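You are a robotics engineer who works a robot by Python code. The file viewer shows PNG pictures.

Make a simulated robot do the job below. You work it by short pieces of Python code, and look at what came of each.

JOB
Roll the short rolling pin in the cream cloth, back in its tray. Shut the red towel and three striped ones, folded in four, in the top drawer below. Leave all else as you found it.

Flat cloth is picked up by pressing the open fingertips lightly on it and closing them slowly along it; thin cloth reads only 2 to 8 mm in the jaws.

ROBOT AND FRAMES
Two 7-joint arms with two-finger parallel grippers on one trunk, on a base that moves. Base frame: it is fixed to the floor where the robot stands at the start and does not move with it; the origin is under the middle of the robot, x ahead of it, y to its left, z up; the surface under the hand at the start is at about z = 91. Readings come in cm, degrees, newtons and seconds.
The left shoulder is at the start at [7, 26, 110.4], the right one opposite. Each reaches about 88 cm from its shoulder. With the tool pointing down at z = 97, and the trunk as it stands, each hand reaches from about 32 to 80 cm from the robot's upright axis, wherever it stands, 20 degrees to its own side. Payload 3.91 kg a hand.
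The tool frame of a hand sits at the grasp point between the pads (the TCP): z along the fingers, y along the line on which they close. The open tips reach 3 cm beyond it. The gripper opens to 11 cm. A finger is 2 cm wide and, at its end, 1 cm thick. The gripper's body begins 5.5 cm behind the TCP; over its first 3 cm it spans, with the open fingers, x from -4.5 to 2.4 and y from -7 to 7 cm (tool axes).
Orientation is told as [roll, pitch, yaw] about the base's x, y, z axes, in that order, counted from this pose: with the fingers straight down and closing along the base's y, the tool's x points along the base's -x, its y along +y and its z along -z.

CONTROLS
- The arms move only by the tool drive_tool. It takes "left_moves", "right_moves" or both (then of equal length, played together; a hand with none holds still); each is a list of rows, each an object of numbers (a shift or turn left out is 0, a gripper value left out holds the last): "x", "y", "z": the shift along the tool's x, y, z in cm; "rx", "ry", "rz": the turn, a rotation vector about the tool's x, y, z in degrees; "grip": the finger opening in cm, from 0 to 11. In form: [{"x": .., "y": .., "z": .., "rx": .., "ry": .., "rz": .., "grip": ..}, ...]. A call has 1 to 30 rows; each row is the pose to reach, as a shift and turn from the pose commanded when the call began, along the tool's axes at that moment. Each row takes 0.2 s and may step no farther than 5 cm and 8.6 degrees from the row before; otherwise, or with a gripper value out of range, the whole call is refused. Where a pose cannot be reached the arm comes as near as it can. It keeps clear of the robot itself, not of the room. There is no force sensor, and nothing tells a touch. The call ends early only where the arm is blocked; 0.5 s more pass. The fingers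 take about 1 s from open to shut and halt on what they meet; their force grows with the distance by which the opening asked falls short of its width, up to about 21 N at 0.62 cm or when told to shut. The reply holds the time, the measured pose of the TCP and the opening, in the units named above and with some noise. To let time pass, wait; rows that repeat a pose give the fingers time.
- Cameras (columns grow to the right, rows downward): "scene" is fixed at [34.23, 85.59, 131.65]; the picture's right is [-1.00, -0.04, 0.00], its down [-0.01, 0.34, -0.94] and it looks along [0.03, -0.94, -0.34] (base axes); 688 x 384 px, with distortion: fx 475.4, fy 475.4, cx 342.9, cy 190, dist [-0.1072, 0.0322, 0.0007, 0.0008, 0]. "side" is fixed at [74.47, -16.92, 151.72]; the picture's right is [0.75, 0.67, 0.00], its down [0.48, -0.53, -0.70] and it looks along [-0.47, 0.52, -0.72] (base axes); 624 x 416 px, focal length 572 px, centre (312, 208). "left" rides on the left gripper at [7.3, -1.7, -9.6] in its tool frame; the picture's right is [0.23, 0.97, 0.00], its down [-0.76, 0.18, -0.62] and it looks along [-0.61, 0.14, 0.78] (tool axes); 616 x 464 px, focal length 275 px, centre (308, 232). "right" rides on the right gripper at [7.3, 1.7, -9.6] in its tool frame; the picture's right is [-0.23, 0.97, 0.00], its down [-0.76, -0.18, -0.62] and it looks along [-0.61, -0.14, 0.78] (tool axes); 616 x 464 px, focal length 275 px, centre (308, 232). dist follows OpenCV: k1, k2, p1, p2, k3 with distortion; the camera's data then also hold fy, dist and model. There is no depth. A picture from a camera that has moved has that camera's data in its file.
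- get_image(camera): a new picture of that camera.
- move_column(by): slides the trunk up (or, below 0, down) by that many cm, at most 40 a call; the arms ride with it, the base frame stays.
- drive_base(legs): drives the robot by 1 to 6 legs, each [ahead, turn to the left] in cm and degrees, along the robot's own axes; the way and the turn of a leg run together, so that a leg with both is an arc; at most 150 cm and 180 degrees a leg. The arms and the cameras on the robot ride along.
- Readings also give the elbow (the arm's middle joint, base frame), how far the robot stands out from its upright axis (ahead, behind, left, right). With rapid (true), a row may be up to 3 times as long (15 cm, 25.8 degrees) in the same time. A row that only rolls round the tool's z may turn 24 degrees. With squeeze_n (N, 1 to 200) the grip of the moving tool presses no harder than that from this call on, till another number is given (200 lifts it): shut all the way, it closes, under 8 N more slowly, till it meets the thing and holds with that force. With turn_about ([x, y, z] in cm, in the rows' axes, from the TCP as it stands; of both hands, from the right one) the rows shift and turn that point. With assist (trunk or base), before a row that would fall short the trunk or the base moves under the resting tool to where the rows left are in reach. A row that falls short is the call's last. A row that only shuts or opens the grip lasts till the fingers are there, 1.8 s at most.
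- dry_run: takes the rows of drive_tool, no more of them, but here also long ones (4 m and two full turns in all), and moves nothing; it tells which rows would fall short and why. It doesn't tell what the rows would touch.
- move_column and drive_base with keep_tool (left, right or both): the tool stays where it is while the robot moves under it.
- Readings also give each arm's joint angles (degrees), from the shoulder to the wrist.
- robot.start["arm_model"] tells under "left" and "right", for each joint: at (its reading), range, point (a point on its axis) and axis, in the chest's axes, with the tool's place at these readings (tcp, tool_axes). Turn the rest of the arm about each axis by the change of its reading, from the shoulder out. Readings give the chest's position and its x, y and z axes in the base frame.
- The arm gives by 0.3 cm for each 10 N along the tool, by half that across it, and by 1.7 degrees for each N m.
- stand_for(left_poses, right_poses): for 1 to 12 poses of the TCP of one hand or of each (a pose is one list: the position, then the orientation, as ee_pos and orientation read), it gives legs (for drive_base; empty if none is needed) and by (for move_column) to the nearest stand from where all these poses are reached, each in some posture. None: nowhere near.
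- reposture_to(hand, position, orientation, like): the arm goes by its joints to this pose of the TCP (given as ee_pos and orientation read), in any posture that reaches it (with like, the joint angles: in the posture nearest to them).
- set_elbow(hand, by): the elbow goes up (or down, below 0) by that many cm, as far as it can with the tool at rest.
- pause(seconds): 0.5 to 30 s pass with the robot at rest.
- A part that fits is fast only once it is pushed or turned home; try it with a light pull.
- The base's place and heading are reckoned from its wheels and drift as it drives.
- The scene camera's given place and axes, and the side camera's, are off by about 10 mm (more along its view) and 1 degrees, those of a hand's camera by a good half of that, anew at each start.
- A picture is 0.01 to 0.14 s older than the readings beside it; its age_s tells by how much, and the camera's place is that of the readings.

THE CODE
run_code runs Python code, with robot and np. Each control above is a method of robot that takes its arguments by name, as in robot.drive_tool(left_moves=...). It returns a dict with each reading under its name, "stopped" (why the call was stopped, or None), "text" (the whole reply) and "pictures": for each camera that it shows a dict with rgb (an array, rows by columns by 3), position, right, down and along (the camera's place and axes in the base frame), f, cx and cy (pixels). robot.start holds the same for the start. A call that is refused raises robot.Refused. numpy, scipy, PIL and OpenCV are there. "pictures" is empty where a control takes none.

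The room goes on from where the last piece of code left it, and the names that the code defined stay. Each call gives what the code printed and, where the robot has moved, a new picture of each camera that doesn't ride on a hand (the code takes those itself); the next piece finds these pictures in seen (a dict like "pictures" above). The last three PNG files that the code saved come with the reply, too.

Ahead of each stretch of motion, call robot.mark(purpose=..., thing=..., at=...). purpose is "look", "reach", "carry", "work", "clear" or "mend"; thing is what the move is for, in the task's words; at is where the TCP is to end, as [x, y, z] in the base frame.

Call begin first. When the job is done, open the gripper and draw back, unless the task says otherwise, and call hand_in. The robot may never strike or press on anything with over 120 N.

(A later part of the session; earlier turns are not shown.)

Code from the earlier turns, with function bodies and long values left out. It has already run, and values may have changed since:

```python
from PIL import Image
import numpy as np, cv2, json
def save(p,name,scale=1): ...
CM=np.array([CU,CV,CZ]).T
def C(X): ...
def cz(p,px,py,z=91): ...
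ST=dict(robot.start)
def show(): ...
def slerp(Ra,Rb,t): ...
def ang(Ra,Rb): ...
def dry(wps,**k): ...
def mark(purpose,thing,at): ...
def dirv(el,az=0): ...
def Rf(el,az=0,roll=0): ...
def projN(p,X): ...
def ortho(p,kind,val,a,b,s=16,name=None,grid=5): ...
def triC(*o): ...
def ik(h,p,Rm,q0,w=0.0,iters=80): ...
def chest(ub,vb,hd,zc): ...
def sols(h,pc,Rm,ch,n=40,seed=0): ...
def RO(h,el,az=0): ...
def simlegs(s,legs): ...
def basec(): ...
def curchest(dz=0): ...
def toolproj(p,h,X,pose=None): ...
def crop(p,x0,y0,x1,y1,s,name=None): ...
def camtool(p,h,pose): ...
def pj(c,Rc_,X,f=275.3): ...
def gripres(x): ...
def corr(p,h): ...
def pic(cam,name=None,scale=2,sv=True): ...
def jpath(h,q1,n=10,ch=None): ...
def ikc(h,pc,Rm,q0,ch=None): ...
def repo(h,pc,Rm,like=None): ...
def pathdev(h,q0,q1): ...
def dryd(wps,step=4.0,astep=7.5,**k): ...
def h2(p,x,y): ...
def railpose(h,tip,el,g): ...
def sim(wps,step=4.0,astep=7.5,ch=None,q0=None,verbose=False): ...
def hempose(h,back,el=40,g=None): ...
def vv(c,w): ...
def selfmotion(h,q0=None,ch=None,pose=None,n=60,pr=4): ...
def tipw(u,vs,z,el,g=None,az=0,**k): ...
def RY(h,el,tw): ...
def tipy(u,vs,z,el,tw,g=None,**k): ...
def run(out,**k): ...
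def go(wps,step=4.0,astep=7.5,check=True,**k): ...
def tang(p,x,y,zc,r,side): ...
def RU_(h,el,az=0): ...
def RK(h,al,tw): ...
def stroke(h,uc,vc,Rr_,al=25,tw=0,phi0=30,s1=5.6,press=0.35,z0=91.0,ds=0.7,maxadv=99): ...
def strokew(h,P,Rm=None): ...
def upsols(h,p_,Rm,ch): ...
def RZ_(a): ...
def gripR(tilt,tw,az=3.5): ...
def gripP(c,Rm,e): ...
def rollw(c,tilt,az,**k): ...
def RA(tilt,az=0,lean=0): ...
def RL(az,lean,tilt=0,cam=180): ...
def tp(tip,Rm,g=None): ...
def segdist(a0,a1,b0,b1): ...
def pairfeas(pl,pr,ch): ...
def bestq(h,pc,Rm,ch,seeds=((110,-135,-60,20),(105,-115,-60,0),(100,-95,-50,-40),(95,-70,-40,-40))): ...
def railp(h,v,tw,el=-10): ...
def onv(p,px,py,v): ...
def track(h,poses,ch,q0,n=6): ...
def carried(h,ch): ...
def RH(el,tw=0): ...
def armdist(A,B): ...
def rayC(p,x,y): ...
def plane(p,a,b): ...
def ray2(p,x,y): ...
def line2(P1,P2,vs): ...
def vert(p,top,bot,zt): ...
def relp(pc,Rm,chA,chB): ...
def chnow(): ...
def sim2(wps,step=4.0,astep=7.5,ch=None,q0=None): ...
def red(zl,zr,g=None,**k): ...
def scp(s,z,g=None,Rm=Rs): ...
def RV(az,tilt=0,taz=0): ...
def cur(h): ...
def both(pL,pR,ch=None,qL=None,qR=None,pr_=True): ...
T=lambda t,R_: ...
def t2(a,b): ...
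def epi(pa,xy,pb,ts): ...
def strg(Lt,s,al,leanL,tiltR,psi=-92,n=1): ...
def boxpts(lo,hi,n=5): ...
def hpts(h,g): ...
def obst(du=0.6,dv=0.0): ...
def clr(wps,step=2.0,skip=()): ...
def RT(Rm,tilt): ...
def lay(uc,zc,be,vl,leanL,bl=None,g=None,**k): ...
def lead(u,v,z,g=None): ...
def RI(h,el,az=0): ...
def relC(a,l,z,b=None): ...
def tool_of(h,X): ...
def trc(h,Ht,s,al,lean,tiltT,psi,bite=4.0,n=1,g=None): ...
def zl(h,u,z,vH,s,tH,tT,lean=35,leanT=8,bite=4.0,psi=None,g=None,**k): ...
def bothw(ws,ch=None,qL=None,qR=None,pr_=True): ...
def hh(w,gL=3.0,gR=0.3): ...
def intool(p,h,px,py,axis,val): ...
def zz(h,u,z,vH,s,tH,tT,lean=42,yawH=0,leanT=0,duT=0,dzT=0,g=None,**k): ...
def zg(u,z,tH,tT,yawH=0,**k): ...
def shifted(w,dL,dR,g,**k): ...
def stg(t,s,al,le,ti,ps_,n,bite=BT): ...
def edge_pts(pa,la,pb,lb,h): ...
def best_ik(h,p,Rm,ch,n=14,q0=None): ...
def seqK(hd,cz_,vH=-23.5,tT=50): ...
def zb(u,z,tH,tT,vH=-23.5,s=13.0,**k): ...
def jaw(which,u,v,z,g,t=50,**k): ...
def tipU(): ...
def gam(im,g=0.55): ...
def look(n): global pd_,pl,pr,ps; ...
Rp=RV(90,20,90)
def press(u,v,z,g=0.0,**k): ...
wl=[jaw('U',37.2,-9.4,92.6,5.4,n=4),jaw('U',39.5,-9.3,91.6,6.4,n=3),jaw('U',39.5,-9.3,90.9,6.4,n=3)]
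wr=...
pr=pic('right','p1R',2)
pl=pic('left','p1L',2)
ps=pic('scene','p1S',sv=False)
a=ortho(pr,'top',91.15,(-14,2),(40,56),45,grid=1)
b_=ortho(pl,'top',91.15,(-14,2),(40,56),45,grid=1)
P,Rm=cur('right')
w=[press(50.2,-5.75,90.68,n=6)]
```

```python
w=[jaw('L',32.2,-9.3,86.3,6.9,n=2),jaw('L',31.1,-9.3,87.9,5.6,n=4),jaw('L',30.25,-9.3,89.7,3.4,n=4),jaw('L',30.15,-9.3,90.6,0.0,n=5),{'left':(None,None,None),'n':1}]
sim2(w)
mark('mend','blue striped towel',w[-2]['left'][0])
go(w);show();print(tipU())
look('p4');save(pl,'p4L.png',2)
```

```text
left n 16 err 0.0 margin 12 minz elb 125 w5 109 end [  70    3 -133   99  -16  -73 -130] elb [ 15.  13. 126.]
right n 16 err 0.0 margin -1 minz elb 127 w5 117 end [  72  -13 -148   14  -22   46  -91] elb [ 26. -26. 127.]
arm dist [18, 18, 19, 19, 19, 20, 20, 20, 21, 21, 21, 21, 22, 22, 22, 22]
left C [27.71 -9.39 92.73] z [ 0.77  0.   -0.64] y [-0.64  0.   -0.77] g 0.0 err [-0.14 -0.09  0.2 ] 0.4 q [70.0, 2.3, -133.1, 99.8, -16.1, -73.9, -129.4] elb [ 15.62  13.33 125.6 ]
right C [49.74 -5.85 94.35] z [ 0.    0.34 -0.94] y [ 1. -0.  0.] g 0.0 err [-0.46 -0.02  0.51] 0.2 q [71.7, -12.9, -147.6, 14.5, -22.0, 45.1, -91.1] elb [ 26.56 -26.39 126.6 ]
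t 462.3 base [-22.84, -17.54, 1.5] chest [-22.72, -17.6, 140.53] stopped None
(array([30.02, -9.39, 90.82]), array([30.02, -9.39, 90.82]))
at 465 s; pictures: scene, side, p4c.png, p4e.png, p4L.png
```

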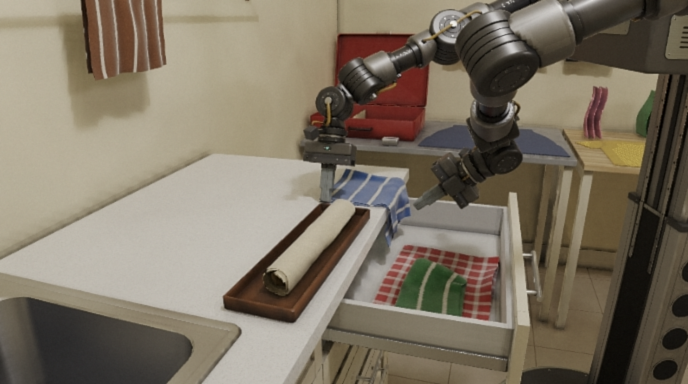

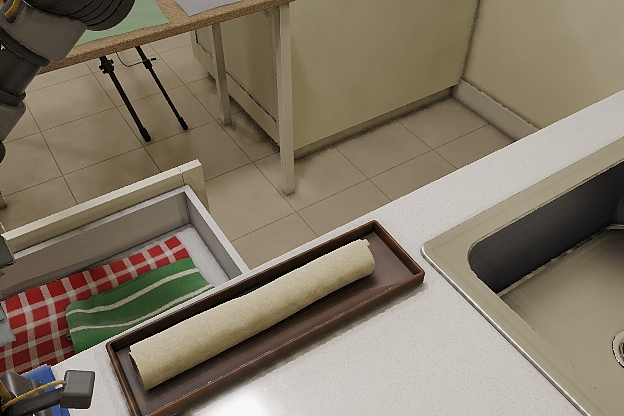

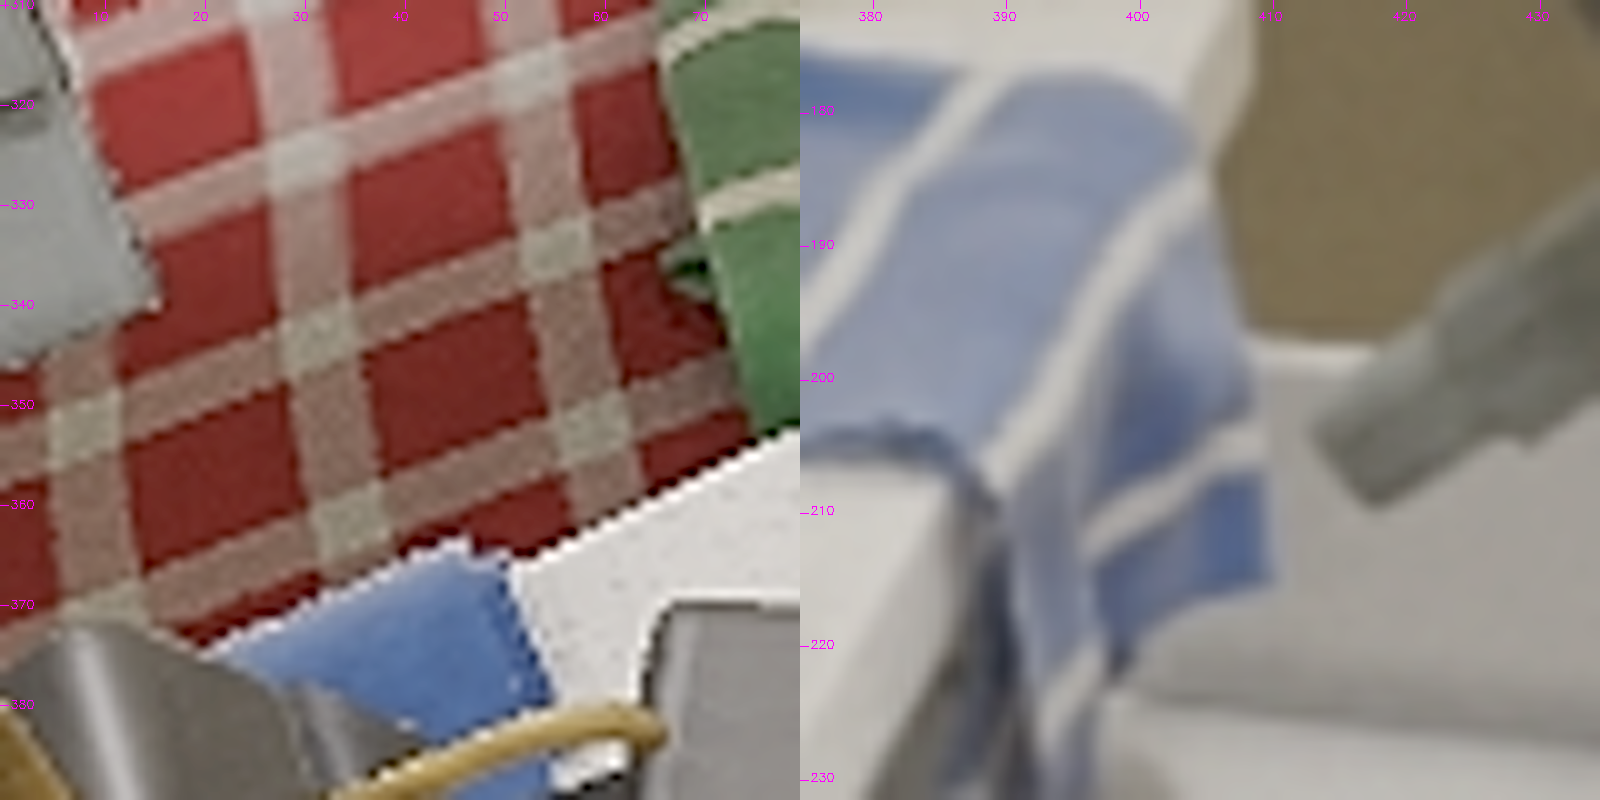

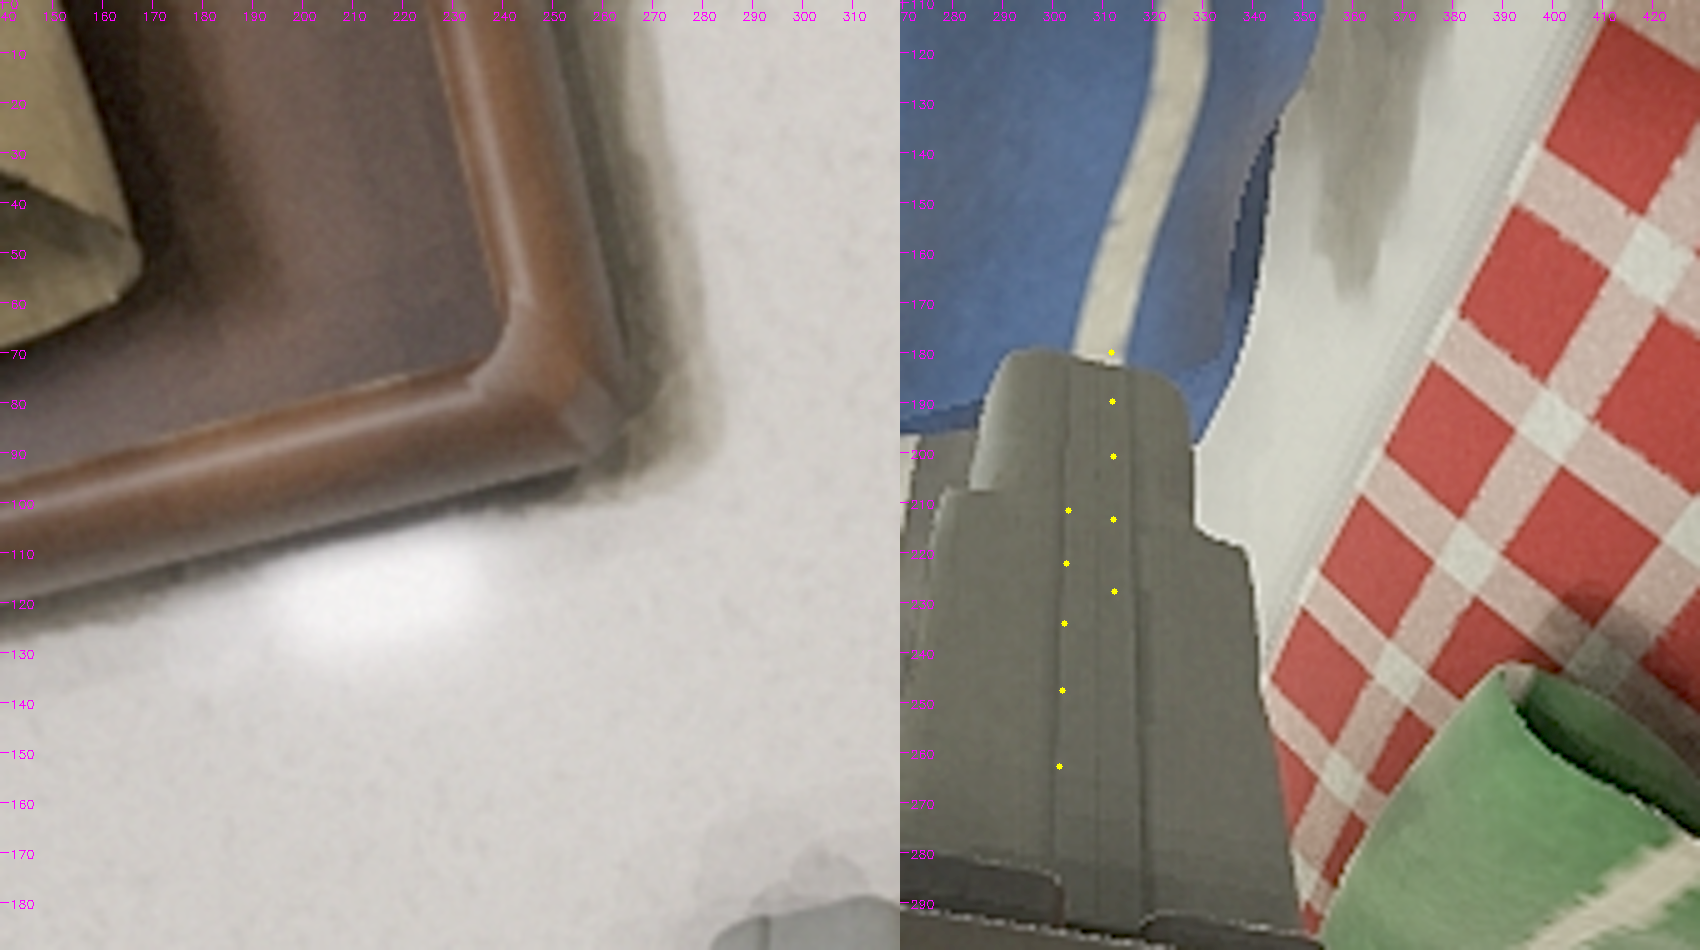

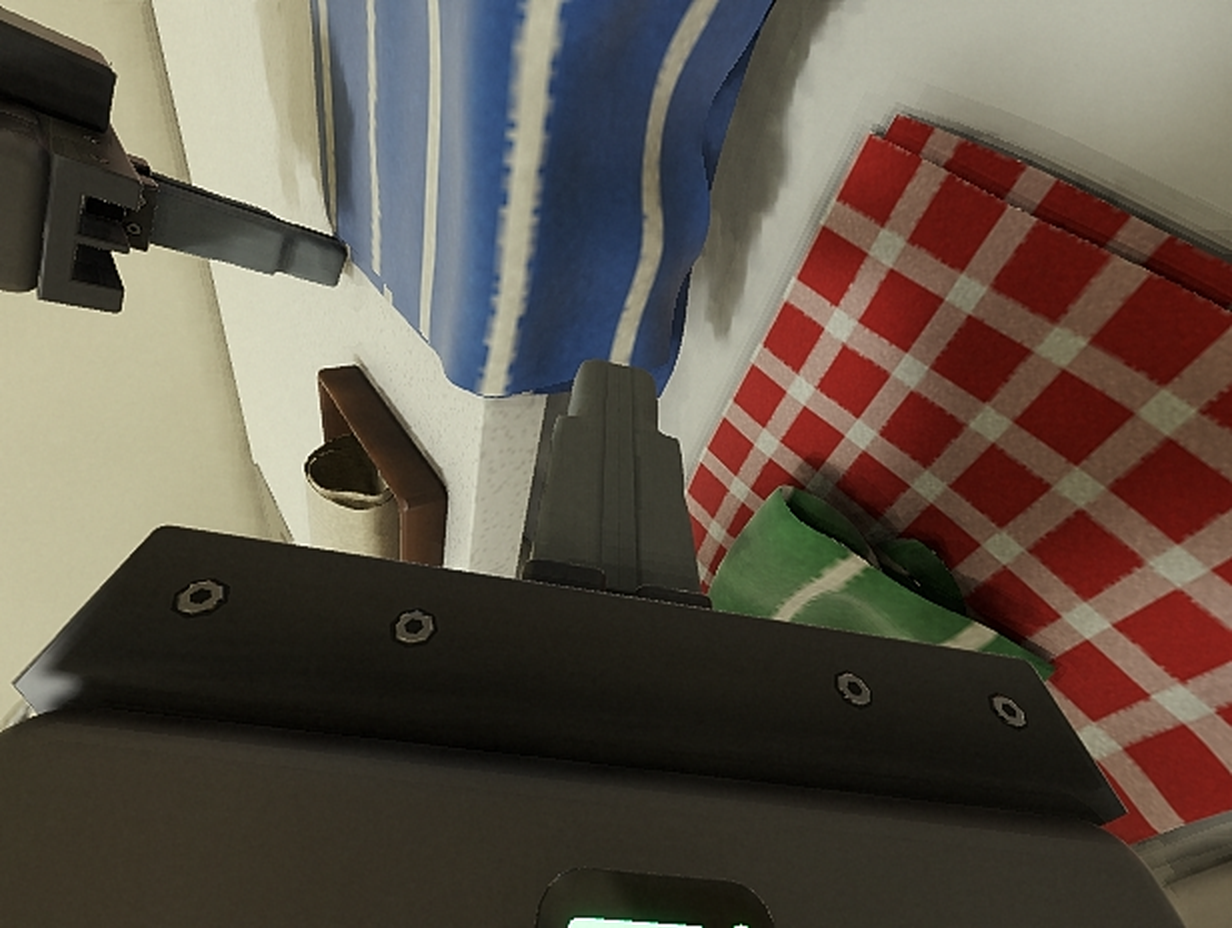

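```python
def low(h,Rm,u,v,z,g=0.0):
    "pose with the lowest fingertip corner at (u,v,z)"
    P=np.array([[x,y*(g/2+1.0),3] for x in(1,-1) for y in(1,-1)]);X=(P@Rm.T)@CM;m=X[:,2]<X[:,2].min()+.05
    return (np.array([u,v,z])-X[m].mean(0),Rm,g)
RL=RT(RV(-90),50);RR_=RT(RV(90,30,90),38)
a=ortho(pl,'top',91.2,(-30,4),(28,58),22,grid=2);b_=ortho(ps,'top',91.2,(-30,4),(28,58),22,grid=2)
Image.fromarray(np.hstack([a,b_])).save('p4o.png')
Image.fromarray(gam(crop(ps,310,155,430,250,10),.8)).save('p4s.png')
w1=[{'left':low('left',RL,33,-9.8,92.5),'n':2},{'left':low('left',RL,37.3,-10,92.2),'n':2},{'left':low('left',RL,37.5,-10,90.8),'n':4}]
w2=[{'right':press(47,-8,95)['right']},{'right':low('right',slerp(Rp,RR_,.7),40,-19,96)},{'right':low('right',RR_,37.9,-21.8,92.3)},{'right':low('right',RR_,37.9,-21.8,90.8),'n':4}]
w3=[{'left':low('left',RL,41.6,-10,90.8),'right':low('right',RR_,41.9,-21.8,90.8),'n':7}]
sim2(w1+w2+w3);print([hh({'left':w1[-1]['left'],'right':x['right']},0,0)[0] for x in w2]);print(dryd([dict(x,n=1) for x in w1+w2+w3]))
```

```text
left n 27 err 0.0 margin 18 minz elb 126 w5 112 end [  71   -1 -126   78  -18  -53 -135] elb [ 17.  11. 127.]
right n 27 err 5.7 margin 0 minz elb 126 w5 111 end [  71   33 -128   99    8  -41 -140] elb [ 32. -55. 128.]
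arm dist [21, 19, 17, 15, 15, 15, 15, 15, 13, 12, 11, 10, 10, 12, 12, 13, 13, 13, 12, 12, 12, 12, 12, 12, 12, 12, 12]
[np.float64(3.9), np.float64(0.2), np.float64(0.2), np.float64(0.3)]
(16, 'every row is in reach')
at 465 s; pictures: scene, side, p4o.png, p4s.png
```

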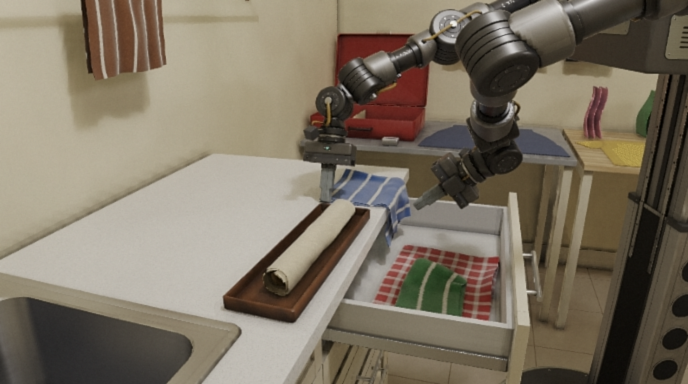

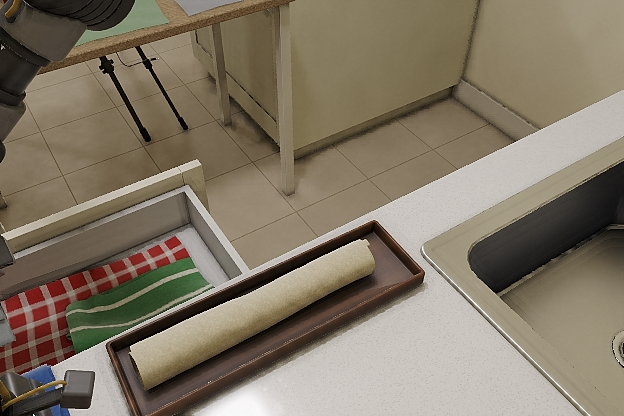

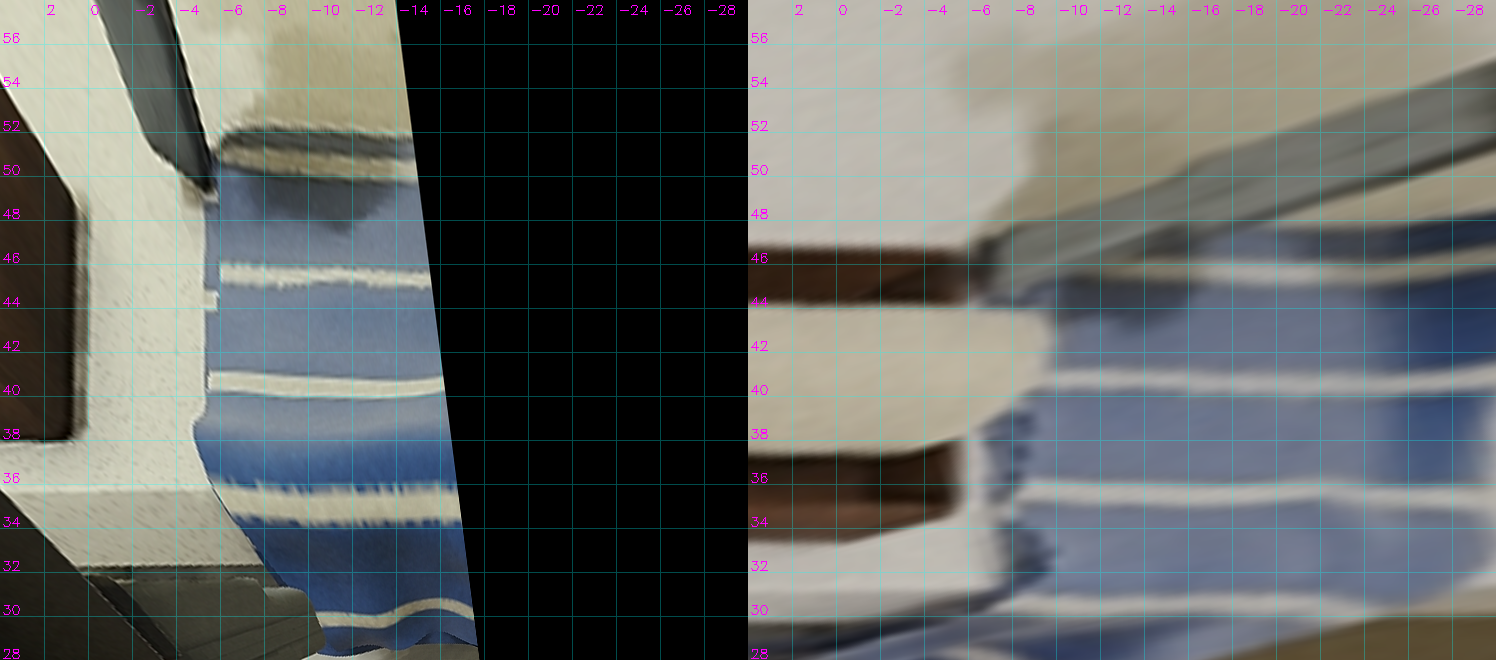

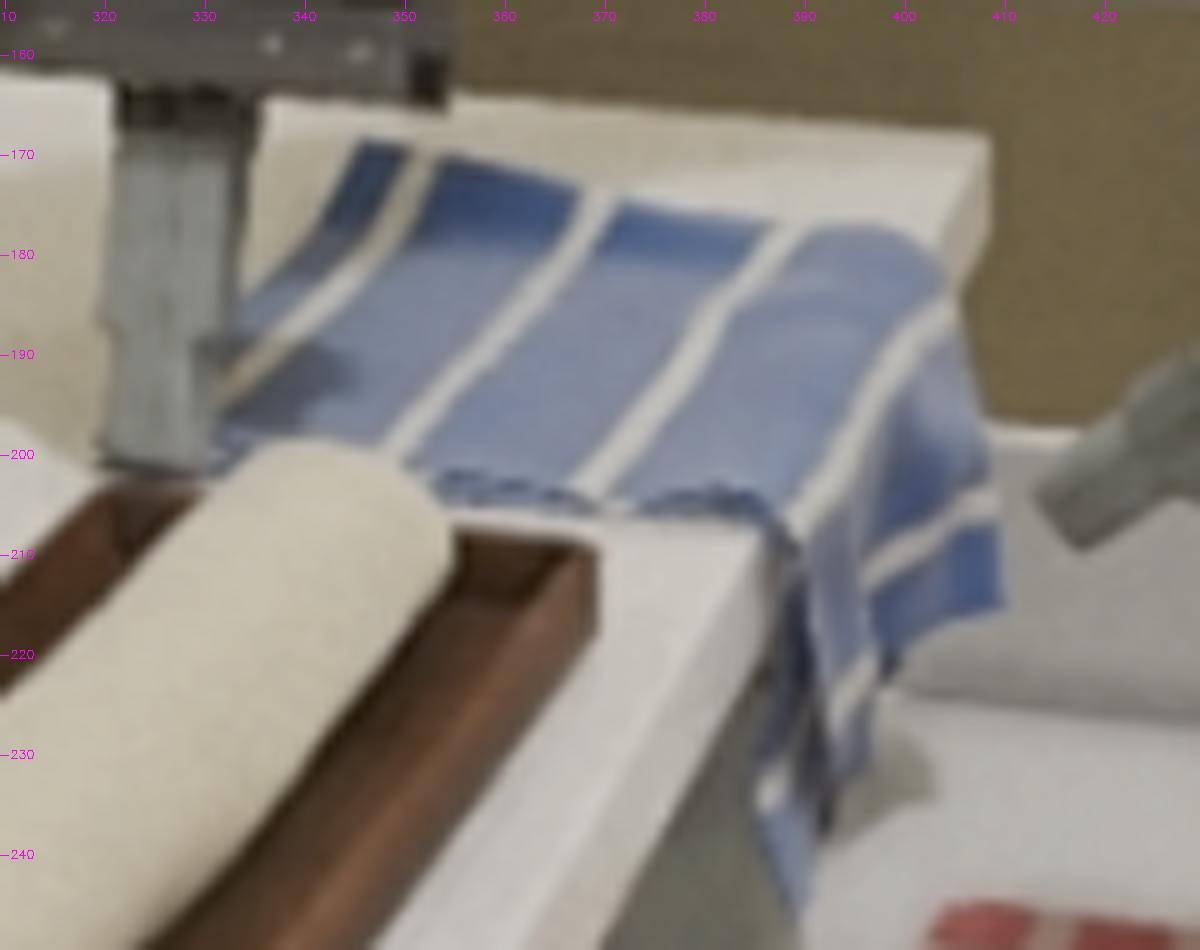

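```python
import inspect
print(cur('left'),cur('right'))
print(w1,w2,w3)
```

```text
(array([27.71, -9.39, 92.73]), array([[-0.27, -0.61,  0.74],
       [-0.96,  0.17, -0.2 ],
       [-0.  , -0.77, -0.64]])) (array([49.74, -5.85, 94.35]), array([[ 0.25,  0.96,  0.09],
       [ 0.91, -0.27,  0.33],
       [ 0.34,  0.  , -0.94]]))
[{'left': (array([31.34, -9.8 , 95.19]), array([[-0.27, -0.62,  0.74],
       [-0.96,  0.17, -0.2 ],
       [ 0.  , -0.77, -0.64]]), 0.0), 'n': 2}, {'left': (array([ 35.64, -10.  ,  94.89]), array([[-0.27, -0.62,  0.74],
       [-0.96,  0.17, -0.2 ],
       [ 0.  , -0.77, -0.64]]), 0.0), 'n': 2}, {'left': (array([ 35.84, -10.  ,  93.49]), array([[-0.27, -0.62,  0.74],
       [-0.96,  0.17, -0.2 ],
       [ 0.  , -0.77, -0.64]]), 0.0), 'n': 4}] [{'right': (array([47.  , -8.09, 98.16]), array([[ 0.25,  0.96,  0.09],
       [ 0.91, -0.27,  0.33],
       [ 0.34, -0.  , -0.94]]), 0.0)}, {'right': (array([ 39.5 , -19.46,  99.25]), array([[ 0.03,  0.87,  0.5 ],
       [ 0.92, -0.23,  0.33],
       [ 0.4 ,  0.45, -0.8 ]]), 0.0)}, {'right': (array([ 36.78, -22.43,  95.36]), array([[-0.07,  0.76,  0.65],
       [ 0.92, -0.21,  0.34],
       [ 0.39,  0.62, -0.68]]), 0.0)}, {'right': (array([ 36.78, -22.43,  93.86]), array([[-0.07,  0.76,  0.65],
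       [ 0.92, -0.21,  0.34],
       [ 0.39,  0.62, -0.68]]), 0.0), 'n': 4}] [{'left': (array([ 39.94, -10.  ,  93.49]), array([[-0.27, -0.62,  0.74],
       [-0.96,  0.17, -0.2 ],
       [ 0.  , -0.77, -0.64]]), 0.0), 'right': (array([ 40.78, -22.43,  93.86]), array([[-0.07,  0.76,  0.65],
       [ 0.92, -0.21,  0.34],
       [ 0.39,  0.62, -0.68]]), 0.0), 'n': 7}]
at 465 s; pictures: none, as the robot has not moved
```

```python
ps=pic('side','a_side',2)
pc=pic('scene','a_scene',2)
pl=pic('left','a_left',2)
```

```text
at 465 s; pictures: a_side.png, a_scene.png, a_left.png
```

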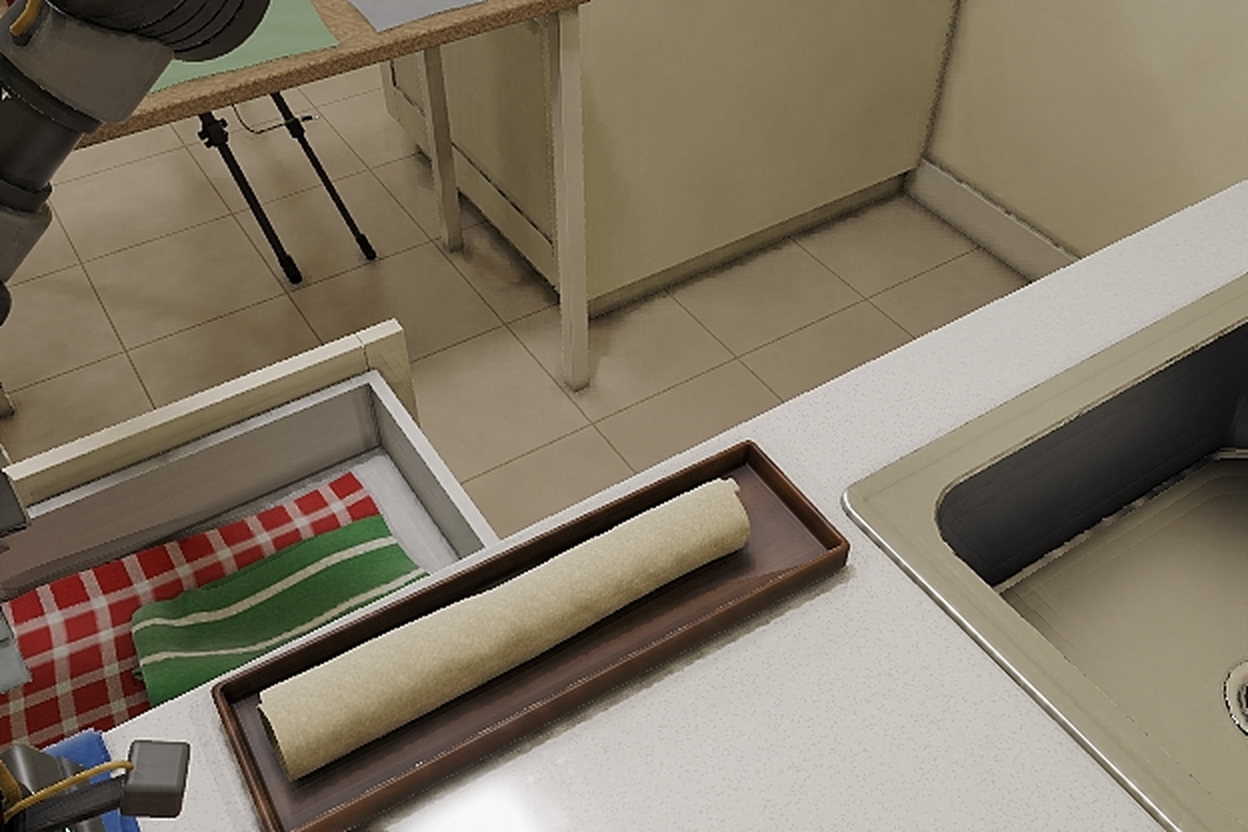

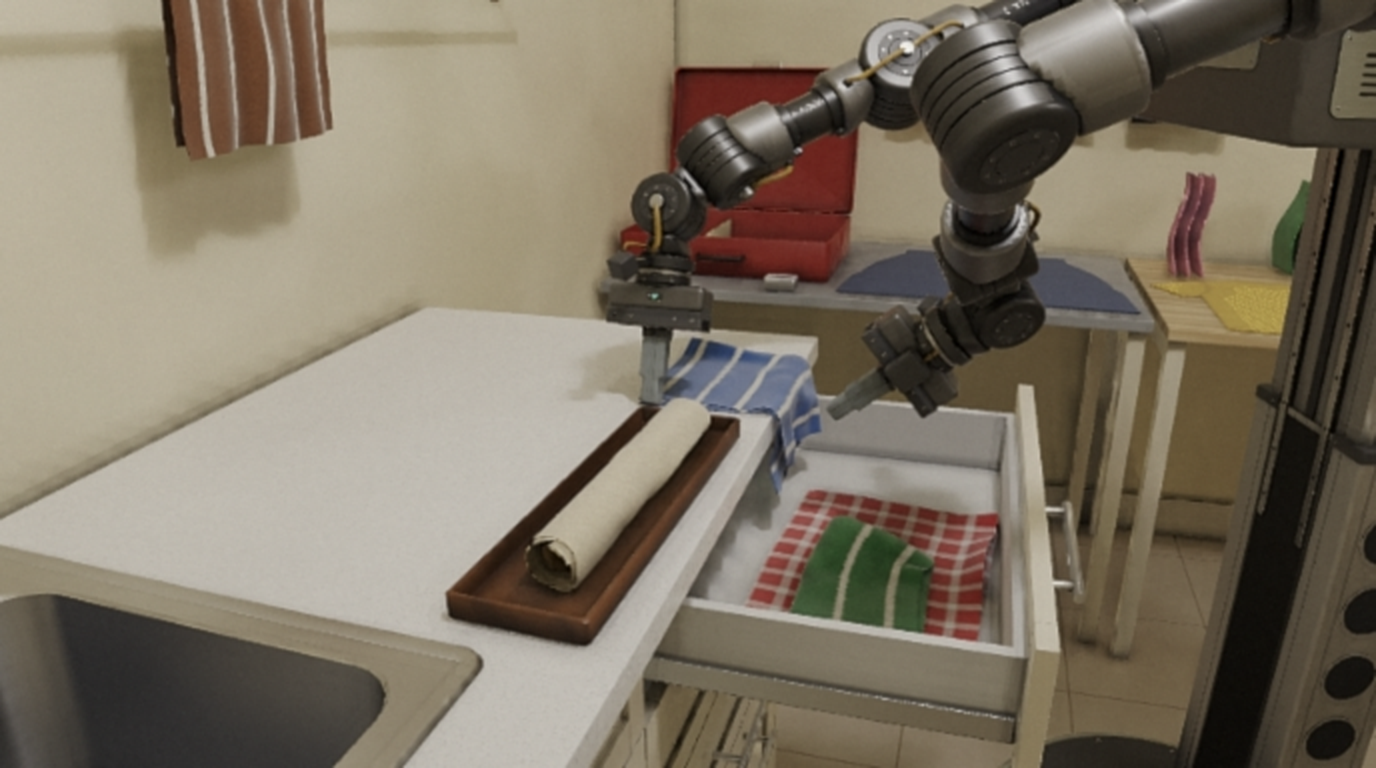

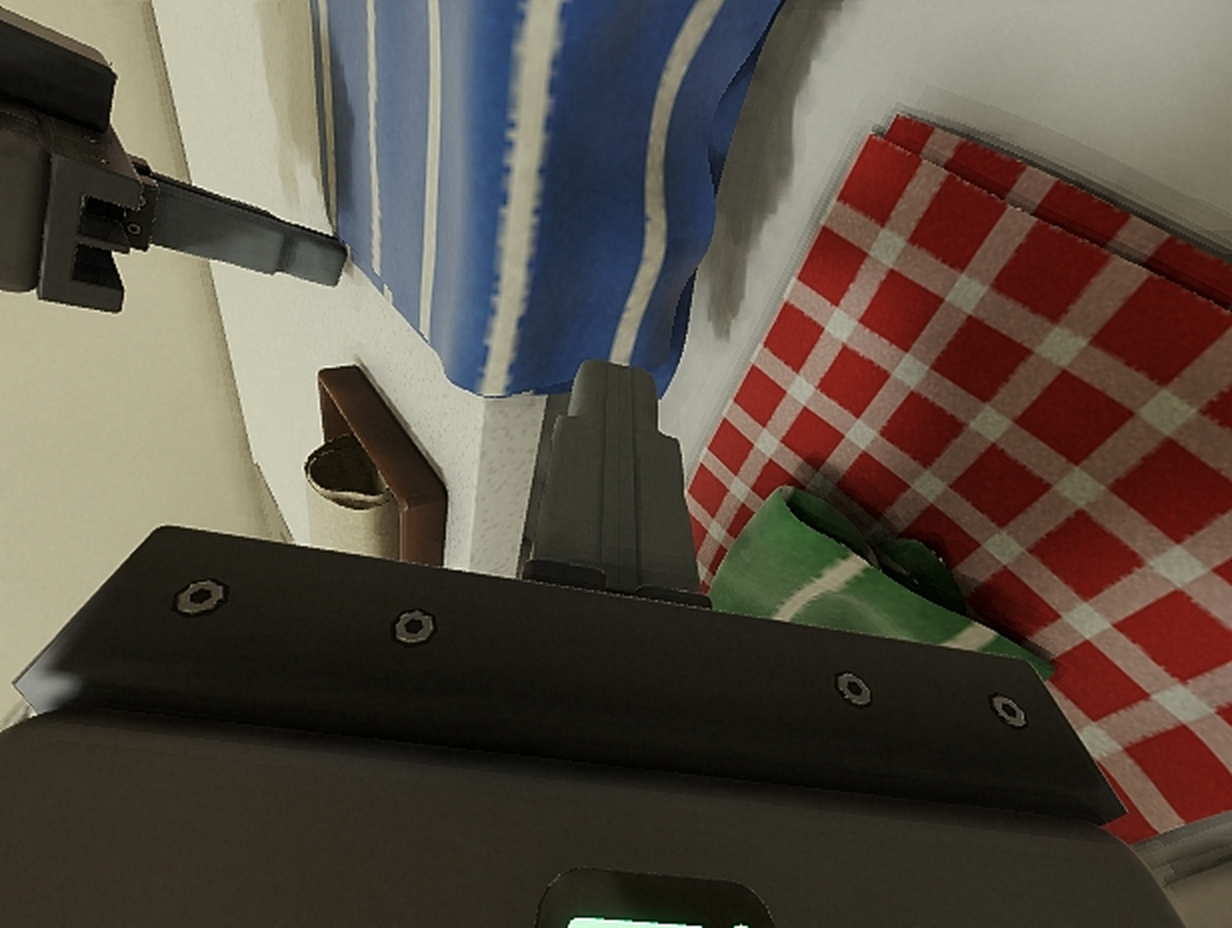

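```python
pr=pic('right','a_right',2)
crop(pc,310,150,450,270,8,'a_crop')
import dis
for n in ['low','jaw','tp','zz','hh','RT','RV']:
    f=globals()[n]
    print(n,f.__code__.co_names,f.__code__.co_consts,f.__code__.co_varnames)
print(RL,RR_)
print(hh(w1,0,0))
```

```text
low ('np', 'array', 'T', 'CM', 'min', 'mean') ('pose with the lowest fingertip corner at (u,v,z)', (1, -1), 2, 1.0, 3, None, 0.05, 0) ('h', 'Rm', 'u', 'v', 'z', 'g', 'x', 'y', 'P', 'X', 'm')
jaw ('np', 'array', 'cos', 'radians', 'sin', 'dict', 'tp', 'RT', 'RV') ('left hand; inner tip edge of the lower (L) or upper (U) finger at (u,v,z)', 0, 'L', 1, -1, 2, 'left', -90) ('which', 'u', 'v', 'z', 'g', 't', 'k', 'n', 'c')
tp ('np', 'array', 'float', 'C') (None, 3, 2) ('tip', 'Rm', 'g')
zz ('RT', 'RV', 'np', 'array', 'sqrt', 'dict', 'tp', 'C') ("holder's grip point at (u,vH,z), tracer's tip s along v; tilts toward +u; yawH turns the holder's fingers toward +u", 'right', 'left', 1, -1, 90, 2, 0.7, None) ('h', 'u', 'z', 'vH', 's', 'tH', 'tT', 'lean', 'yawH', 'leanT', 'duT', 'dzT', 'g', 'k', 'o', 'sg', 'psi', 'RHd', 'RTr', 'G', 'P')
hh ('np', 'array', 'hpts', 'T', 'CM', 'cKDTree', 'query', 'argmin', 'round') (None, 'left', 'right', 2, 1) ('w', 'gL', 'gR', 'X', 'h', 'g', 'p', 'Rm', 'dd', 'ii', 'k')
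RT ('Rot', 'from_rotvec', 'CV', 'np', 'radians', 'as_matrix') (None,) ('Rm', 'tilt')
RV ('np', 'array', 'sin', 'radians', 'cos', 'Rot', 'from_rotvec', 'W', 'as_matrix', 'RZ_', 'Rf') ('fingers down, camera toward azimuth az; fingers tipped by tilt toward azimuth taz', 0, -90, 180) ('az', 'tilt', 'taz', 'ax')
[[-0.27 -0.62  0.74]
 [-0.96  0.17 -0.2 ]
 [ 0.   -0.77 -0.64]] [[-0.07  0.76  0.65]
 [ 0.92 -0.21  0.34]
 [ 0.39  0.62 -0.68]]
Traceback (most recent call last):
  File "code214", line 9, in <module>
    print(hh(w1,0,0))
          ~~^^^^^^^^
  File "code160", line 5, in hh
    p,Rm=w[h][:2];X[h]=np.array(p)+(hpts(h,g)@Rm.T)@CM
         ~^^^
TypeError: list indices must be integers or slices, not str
at 465 s; pictures: a_right.png, a_crop.png
```

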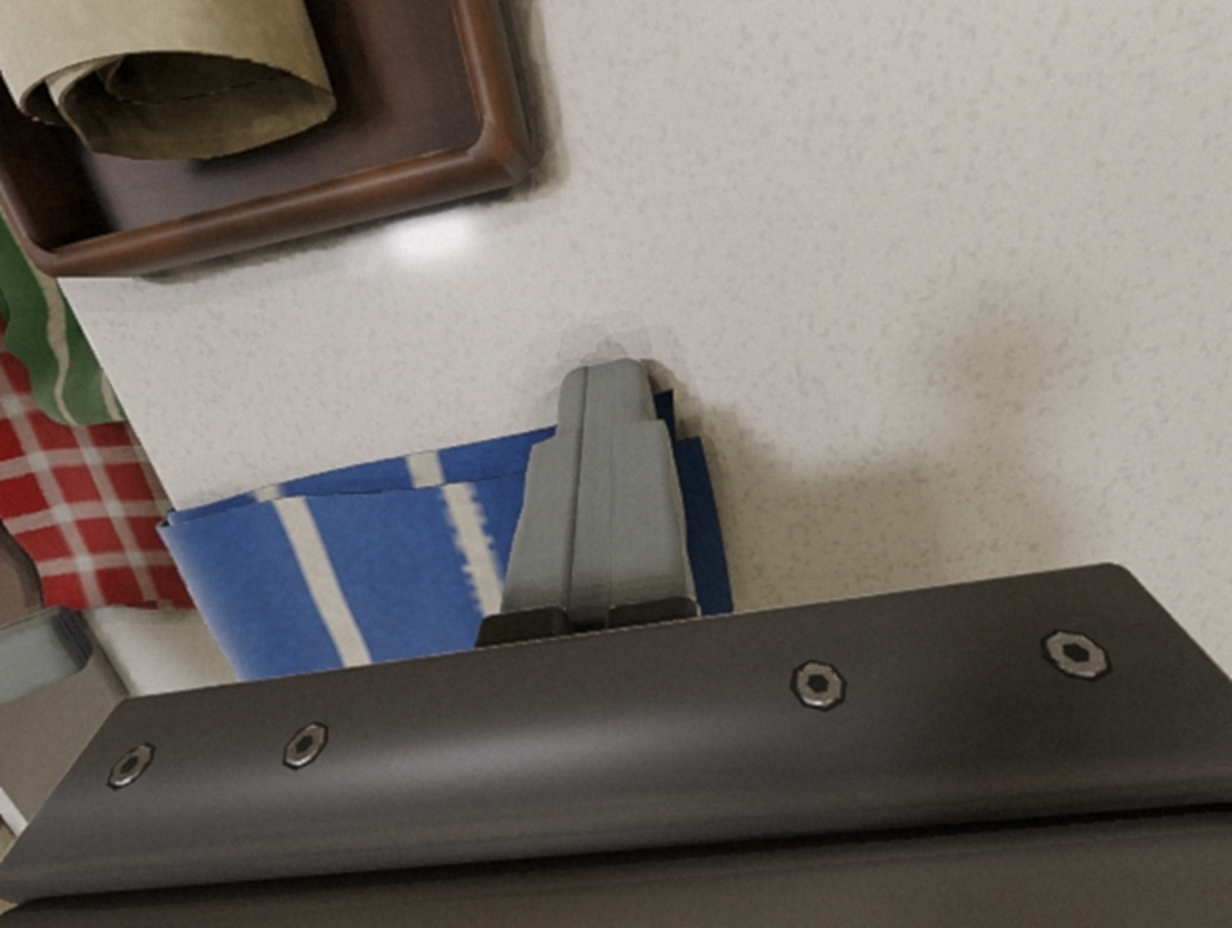

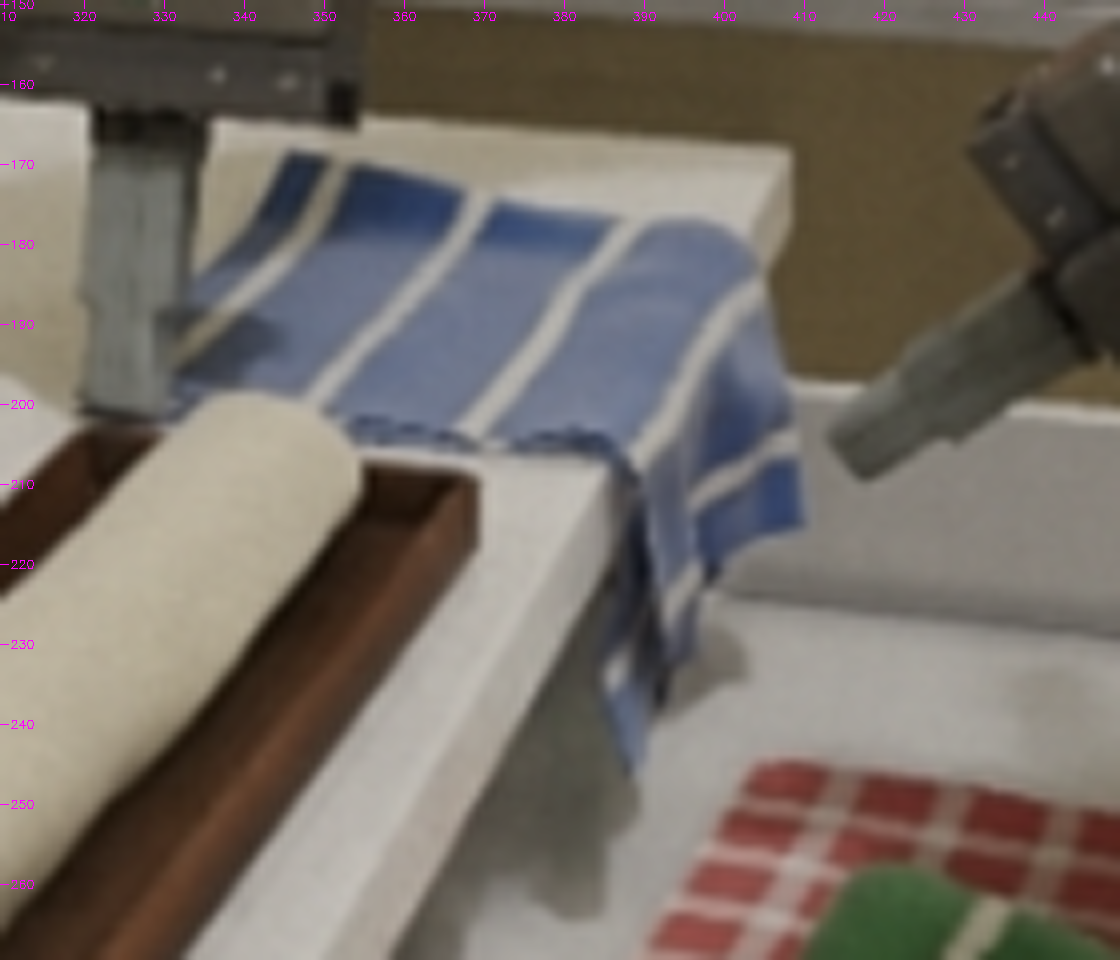

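```python
def hhpath(wps,gL=0,gR=0,n=6):
    P={h:cur(h) for h in ('left','right')}
    out=[]
    for w in wps:
        Q={h:(np.array(w[h][0]),w[h][1]) if h in w else P[h] for h in P}
        m=[]
        for t in np.linspace(0,1,n+1)[1:]:
            ww={h:(P[h][0]*(1-t)+Q[h][0]*t,slerp(P[h][1],Q[h][1],t)) for h in P}
            m.append(hh(ww,gL,gR)[0])
        out.append(min(m));P=Q
    return out
print(hh({'left':cur('left'),'right':cur('right')},0,0))
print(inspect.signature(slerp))
vL=-9.3;vR=-22.3
RR2=RT(RV(90,42,90),35)
def Lp(u,v,z,g=0.0): return low('left',RL,u,v,z,g)
def Rq(u,v,z,g=0.0,Rm=None): return low('right',RR2 if Rm is None else Rm,u,v,z,g)
print(Lp(37.5,vL,90.8),Rq(37.9,vR,90.8))
```

```text
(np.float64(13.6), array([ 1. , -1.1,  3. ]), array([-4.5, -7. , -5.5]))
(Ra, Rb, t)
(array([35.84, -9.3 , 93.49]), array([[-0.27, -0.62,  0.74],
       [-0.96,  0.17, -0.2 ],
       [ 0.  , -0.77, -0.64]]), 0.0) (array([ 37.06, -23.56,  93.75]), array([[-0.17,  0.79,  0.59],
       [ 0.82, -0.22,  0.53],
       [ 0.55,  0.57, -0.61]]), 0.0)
at 465 s; pictures: none, as the robot has not moved
```

```python
def offs(w,d): return (np.array(w[0])+np.array(d),w[1],w[2])
Rp_=cur('right')[1]
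w1=[{'left':offs(Lp(37.5,vL,90.8),(-4.5,0,1.7)),'n':2},{'left':offs(Lp(37.5,vL,90.8),(-0.2,0,1.4)),'n':2},{'left':Lp(37.5,vL,90.8),'n':4}]
w2=[{'right':(np.array([48.6,-8.0,98.2]),Rp_,0.0)},
    {'right':(np.array([43.0,-20.0,99.5]),slerp(Rp_,RR2,0.7),0.0)},
    {'right':offs(Rq(37.9,vR,90.8),(0,-0.3,2.8))},
    {'right':Rq(37.9,vR,90.8),'n':5}]
w3=[{'left':Lp(41.6,vL,90.8),'right':Rq(41.9,vR,90.8),'n':7}]
print(hhpath(w1+w2+w3))
print(clr(w1+w2+w3))
print(sim2(w1+w2+w3))
```

```text
[np.float64(9.4), np.float64(5.7), np.float64(5.7), np.float64(5.5), np.float64(3.0), np.float64(3.1), np.float64(2.3), np.float64(2.3)]
left clear {'counter': (np.float64(0.0), 8)} of 36
right clear {'counter': (np.float64(0.0), 0), 'tray': (np.float64(2.7), 9)} of 36
None
left n 28 err 0.0 margin 18 minz elb 126 w5 112 end [  72   -1 -127   78  -17  -53 -135] elb [ 17.  11. 127.]
right n 28 err 5.7 margin 0 minz elb 126 w5 109 end [  66   39 -124   95   15  -22 -148] elb [ 30. -59. 127.]
arm dist [21, 19, 17, 15, 15, 15, 15, 15, 14, 14, 13, 12, 13, 14, 14, 15, 15, 15, 15, 14, 14, 14, 14, 14, 14, 14, 14, 14]
None
at 465 s; pictures: none, as the robot has not moved
```

```python
import io,contextlib
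def simq(wps,**k):
    b=io.StringIO()
    with contextlib.redirect_stdout(b): sim2(wps,**k)
    return b.getvalue()
for psi,lean,tilt,vR in [(90,30,38,-23),(90,36,35,-23),(90,42,25,-22.5),(90,35,25,-23),(80,38,35,-22.8),(75,40,35,-22.5),(65,40,35,-22.5),(100,38,30,-22.8)]:
    RR2=RT(RV(psi,lean,90),tilt)
    w2=[{'right':(np.array([48.6,-8.0,98.2]),Rp_,0.0)},
    {'right':(np.array([43.0,-20.0,99.5]),slerp(Rp_,RR2,0.7),0.0)},
    {'right':offs(Rq(37.9,vR,90.8),(0,-0.3,2.8))},
    {'right':Rq(37.9,vR,90.8),'n':5}]
    w3=[{'left':Lp(41.6,vL,90.8),'right':Rq(41.9,vR,90.8),'n':7}]
    print(psi,lean,tilt,vR,np.array(hhpath(w1+w2+w3))[3:],simq(w1+w2+w3).split('\n')[1])
```

```text
90 30 38 -23 [5.5 2.3 1.3 0.3 0.2] right n 28 err 5.7 margin 0 minz elb 126 w5 111 end [  72   34 -130  100   10  -40 -141] elb [ 32. -55. 128.]
90 36 35 -23 [5.5 2.7 2.7 1.4 1.4] right n 28 err 5.7 margin 0 minz elb 126 w5 110 end [  69   37 -126   98   11  -30 -144] elb [ 31. -58. 128.]
90 42 25 -22.5 [5.5 3.4 3.3 3.5 3.5] right n 28 err 5.7 margin 0 minz elb 126 w5 111 end [  69   39 -121   93    4  -14 -137] elb [ 30. -59. 128.]
90 35 25 -23 [5.5 3.2 2.8 2.6 2.6] right n 28 err 5.7 margin 0 minz elb 126 w5 113 end [  72   37 -123   95   -3  -22 -132] elb [ 31. -57. 129.]
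80 38 35 -22.8 [5.5 2.7 2.3 2.6 2.5] right n 28 err 5.7 margin 0 minz elb 126 w5 110 end [  67   39 -122   97   11  -27 -137] elb [ 30. -59. 127.]
75 40 35 -22.5 [5.5 2.8 2.2 3.5 3.4] right n 28 err 5.7 margin 0 minz elb 125 w5 109 end [  65   40 -120   95   11  -24 -134] elb [ 29. -59. 126.]
65 40 35 -22.5 [5.5 3.1 2.1 4.5 4.7] right n 28 err 5.7 margin 0 minz elb 125 w5 109 end [  63   41 -117   95   10  -23 -125] elb [ 29. -60. 125.]
100 38 30 -22.8 [5.5 3.1 2.7 1.7 1.7] right n 28 err 5.7 margin 0 minz elb 126 w5 111 end [  71   37 -127   96    8  -24 -148] elb [ 31. -57. 129.]
at 465 s; pictures: none, as the robot has not moved
```

```python
vR=-22.4
RR2=RT(RV(78,40,90),33)
w2=[{'right':(np.array([47.6,-8.0,98.0]),Rp_,0.0)},
    {'right':(np.array([42.5,-20.0,99.5]),slerp(Rp_,RR2,0.7),0.0)},
    {'right':offs(Rq(37.9,vR,90.8),(0,-0.3,2.8))},
    {'right':Rq(37.9,vR,90.8),'n':5}]
w3=[{'left':Lp(41.6,vL,90.8),'right':Rq(41.9,vR,90.8),'n':7}]
print(np.array(hhpath(w1+w2+w3)))
print(simq(w1+w2+w3))
print(dryd(w2))
print(ST.keys() if hasattr(ST,'keys') else ST)
```

```text
[9.4 5.7 5.7 4.5 2.5 2.2 3.3 3.3]
left n 28 err 0.0 margin 18 minz elb 126 w5 112 end [  72   -1 -127   78  -17  -53 -135] elb [ 17.  11. 127.]
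right n 28 err 5.7 margin 0 minz elb 125 w5 110 end [  65   40 -118   95    8  -22 -135] elb [ 29. -59. 126.]
arm dist [21, 19, 17, 15, 15, 15, 15, 15, 13, 13, 12, 12, 12, 14, 14, 15, 15, 15, 15, 15, 15, 15, 15, 15, 15, 15, 15, 15]

(13, 'every row is in reach')
dict_keys(['stopped', 'text', 'time', 'left_ee_pos', 'left_orientation', 'left_gripper_width', 'left_joint angles', 'left_elbow', 'right_ee_pos', 'right_orientation', 'right_gripper_width', 'right_joint angles', 'right_elbow', 'trunk travel left (down, up)', 'robot x, y, heading', 'stands out', 'chest position', 'chest axes', 'pictures', 'arm_model', "left joints allow a turn about the tool's z of", "right joints allow a turn about the tool's z of", 'right hand out of reach, approached as far as the arm can', 'left hand out of reach, approached as far as the arm can'])
at 465 s; pictures: scene, side
```

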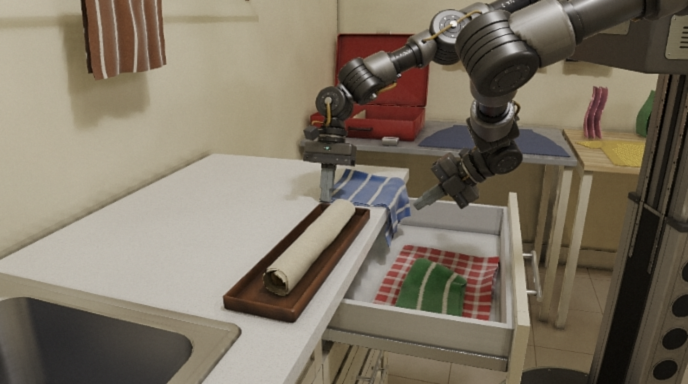

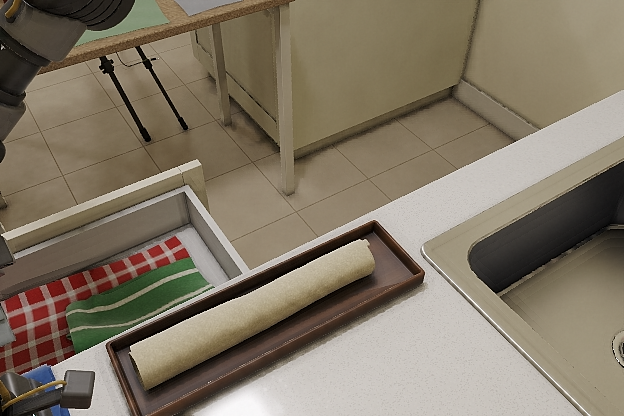

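```python
mark('mend','blue striped towel',Lp(37.5,vL,90.8)[0])
go(w1,step=3.0)
mark('mend','blue striped towel',Rq(37.9,vR,90.8)[0])
go(w2,step=3.5)
show() if False else None
print(cur('left')[0],cur('right')[0])
pc=pic('scene',sv=False);crop(pc,310,150,450,270,8,'a_crop')
pl=pic('left','a_left',2);pr=pic('right','a_right',2)
```

```text
[35.66 -9.47 93.87] [ 37.12 -23.81  94.1 ]
at 472 s; pictures: scene, side, a_crop.png, a_left.png, a_right.png
```

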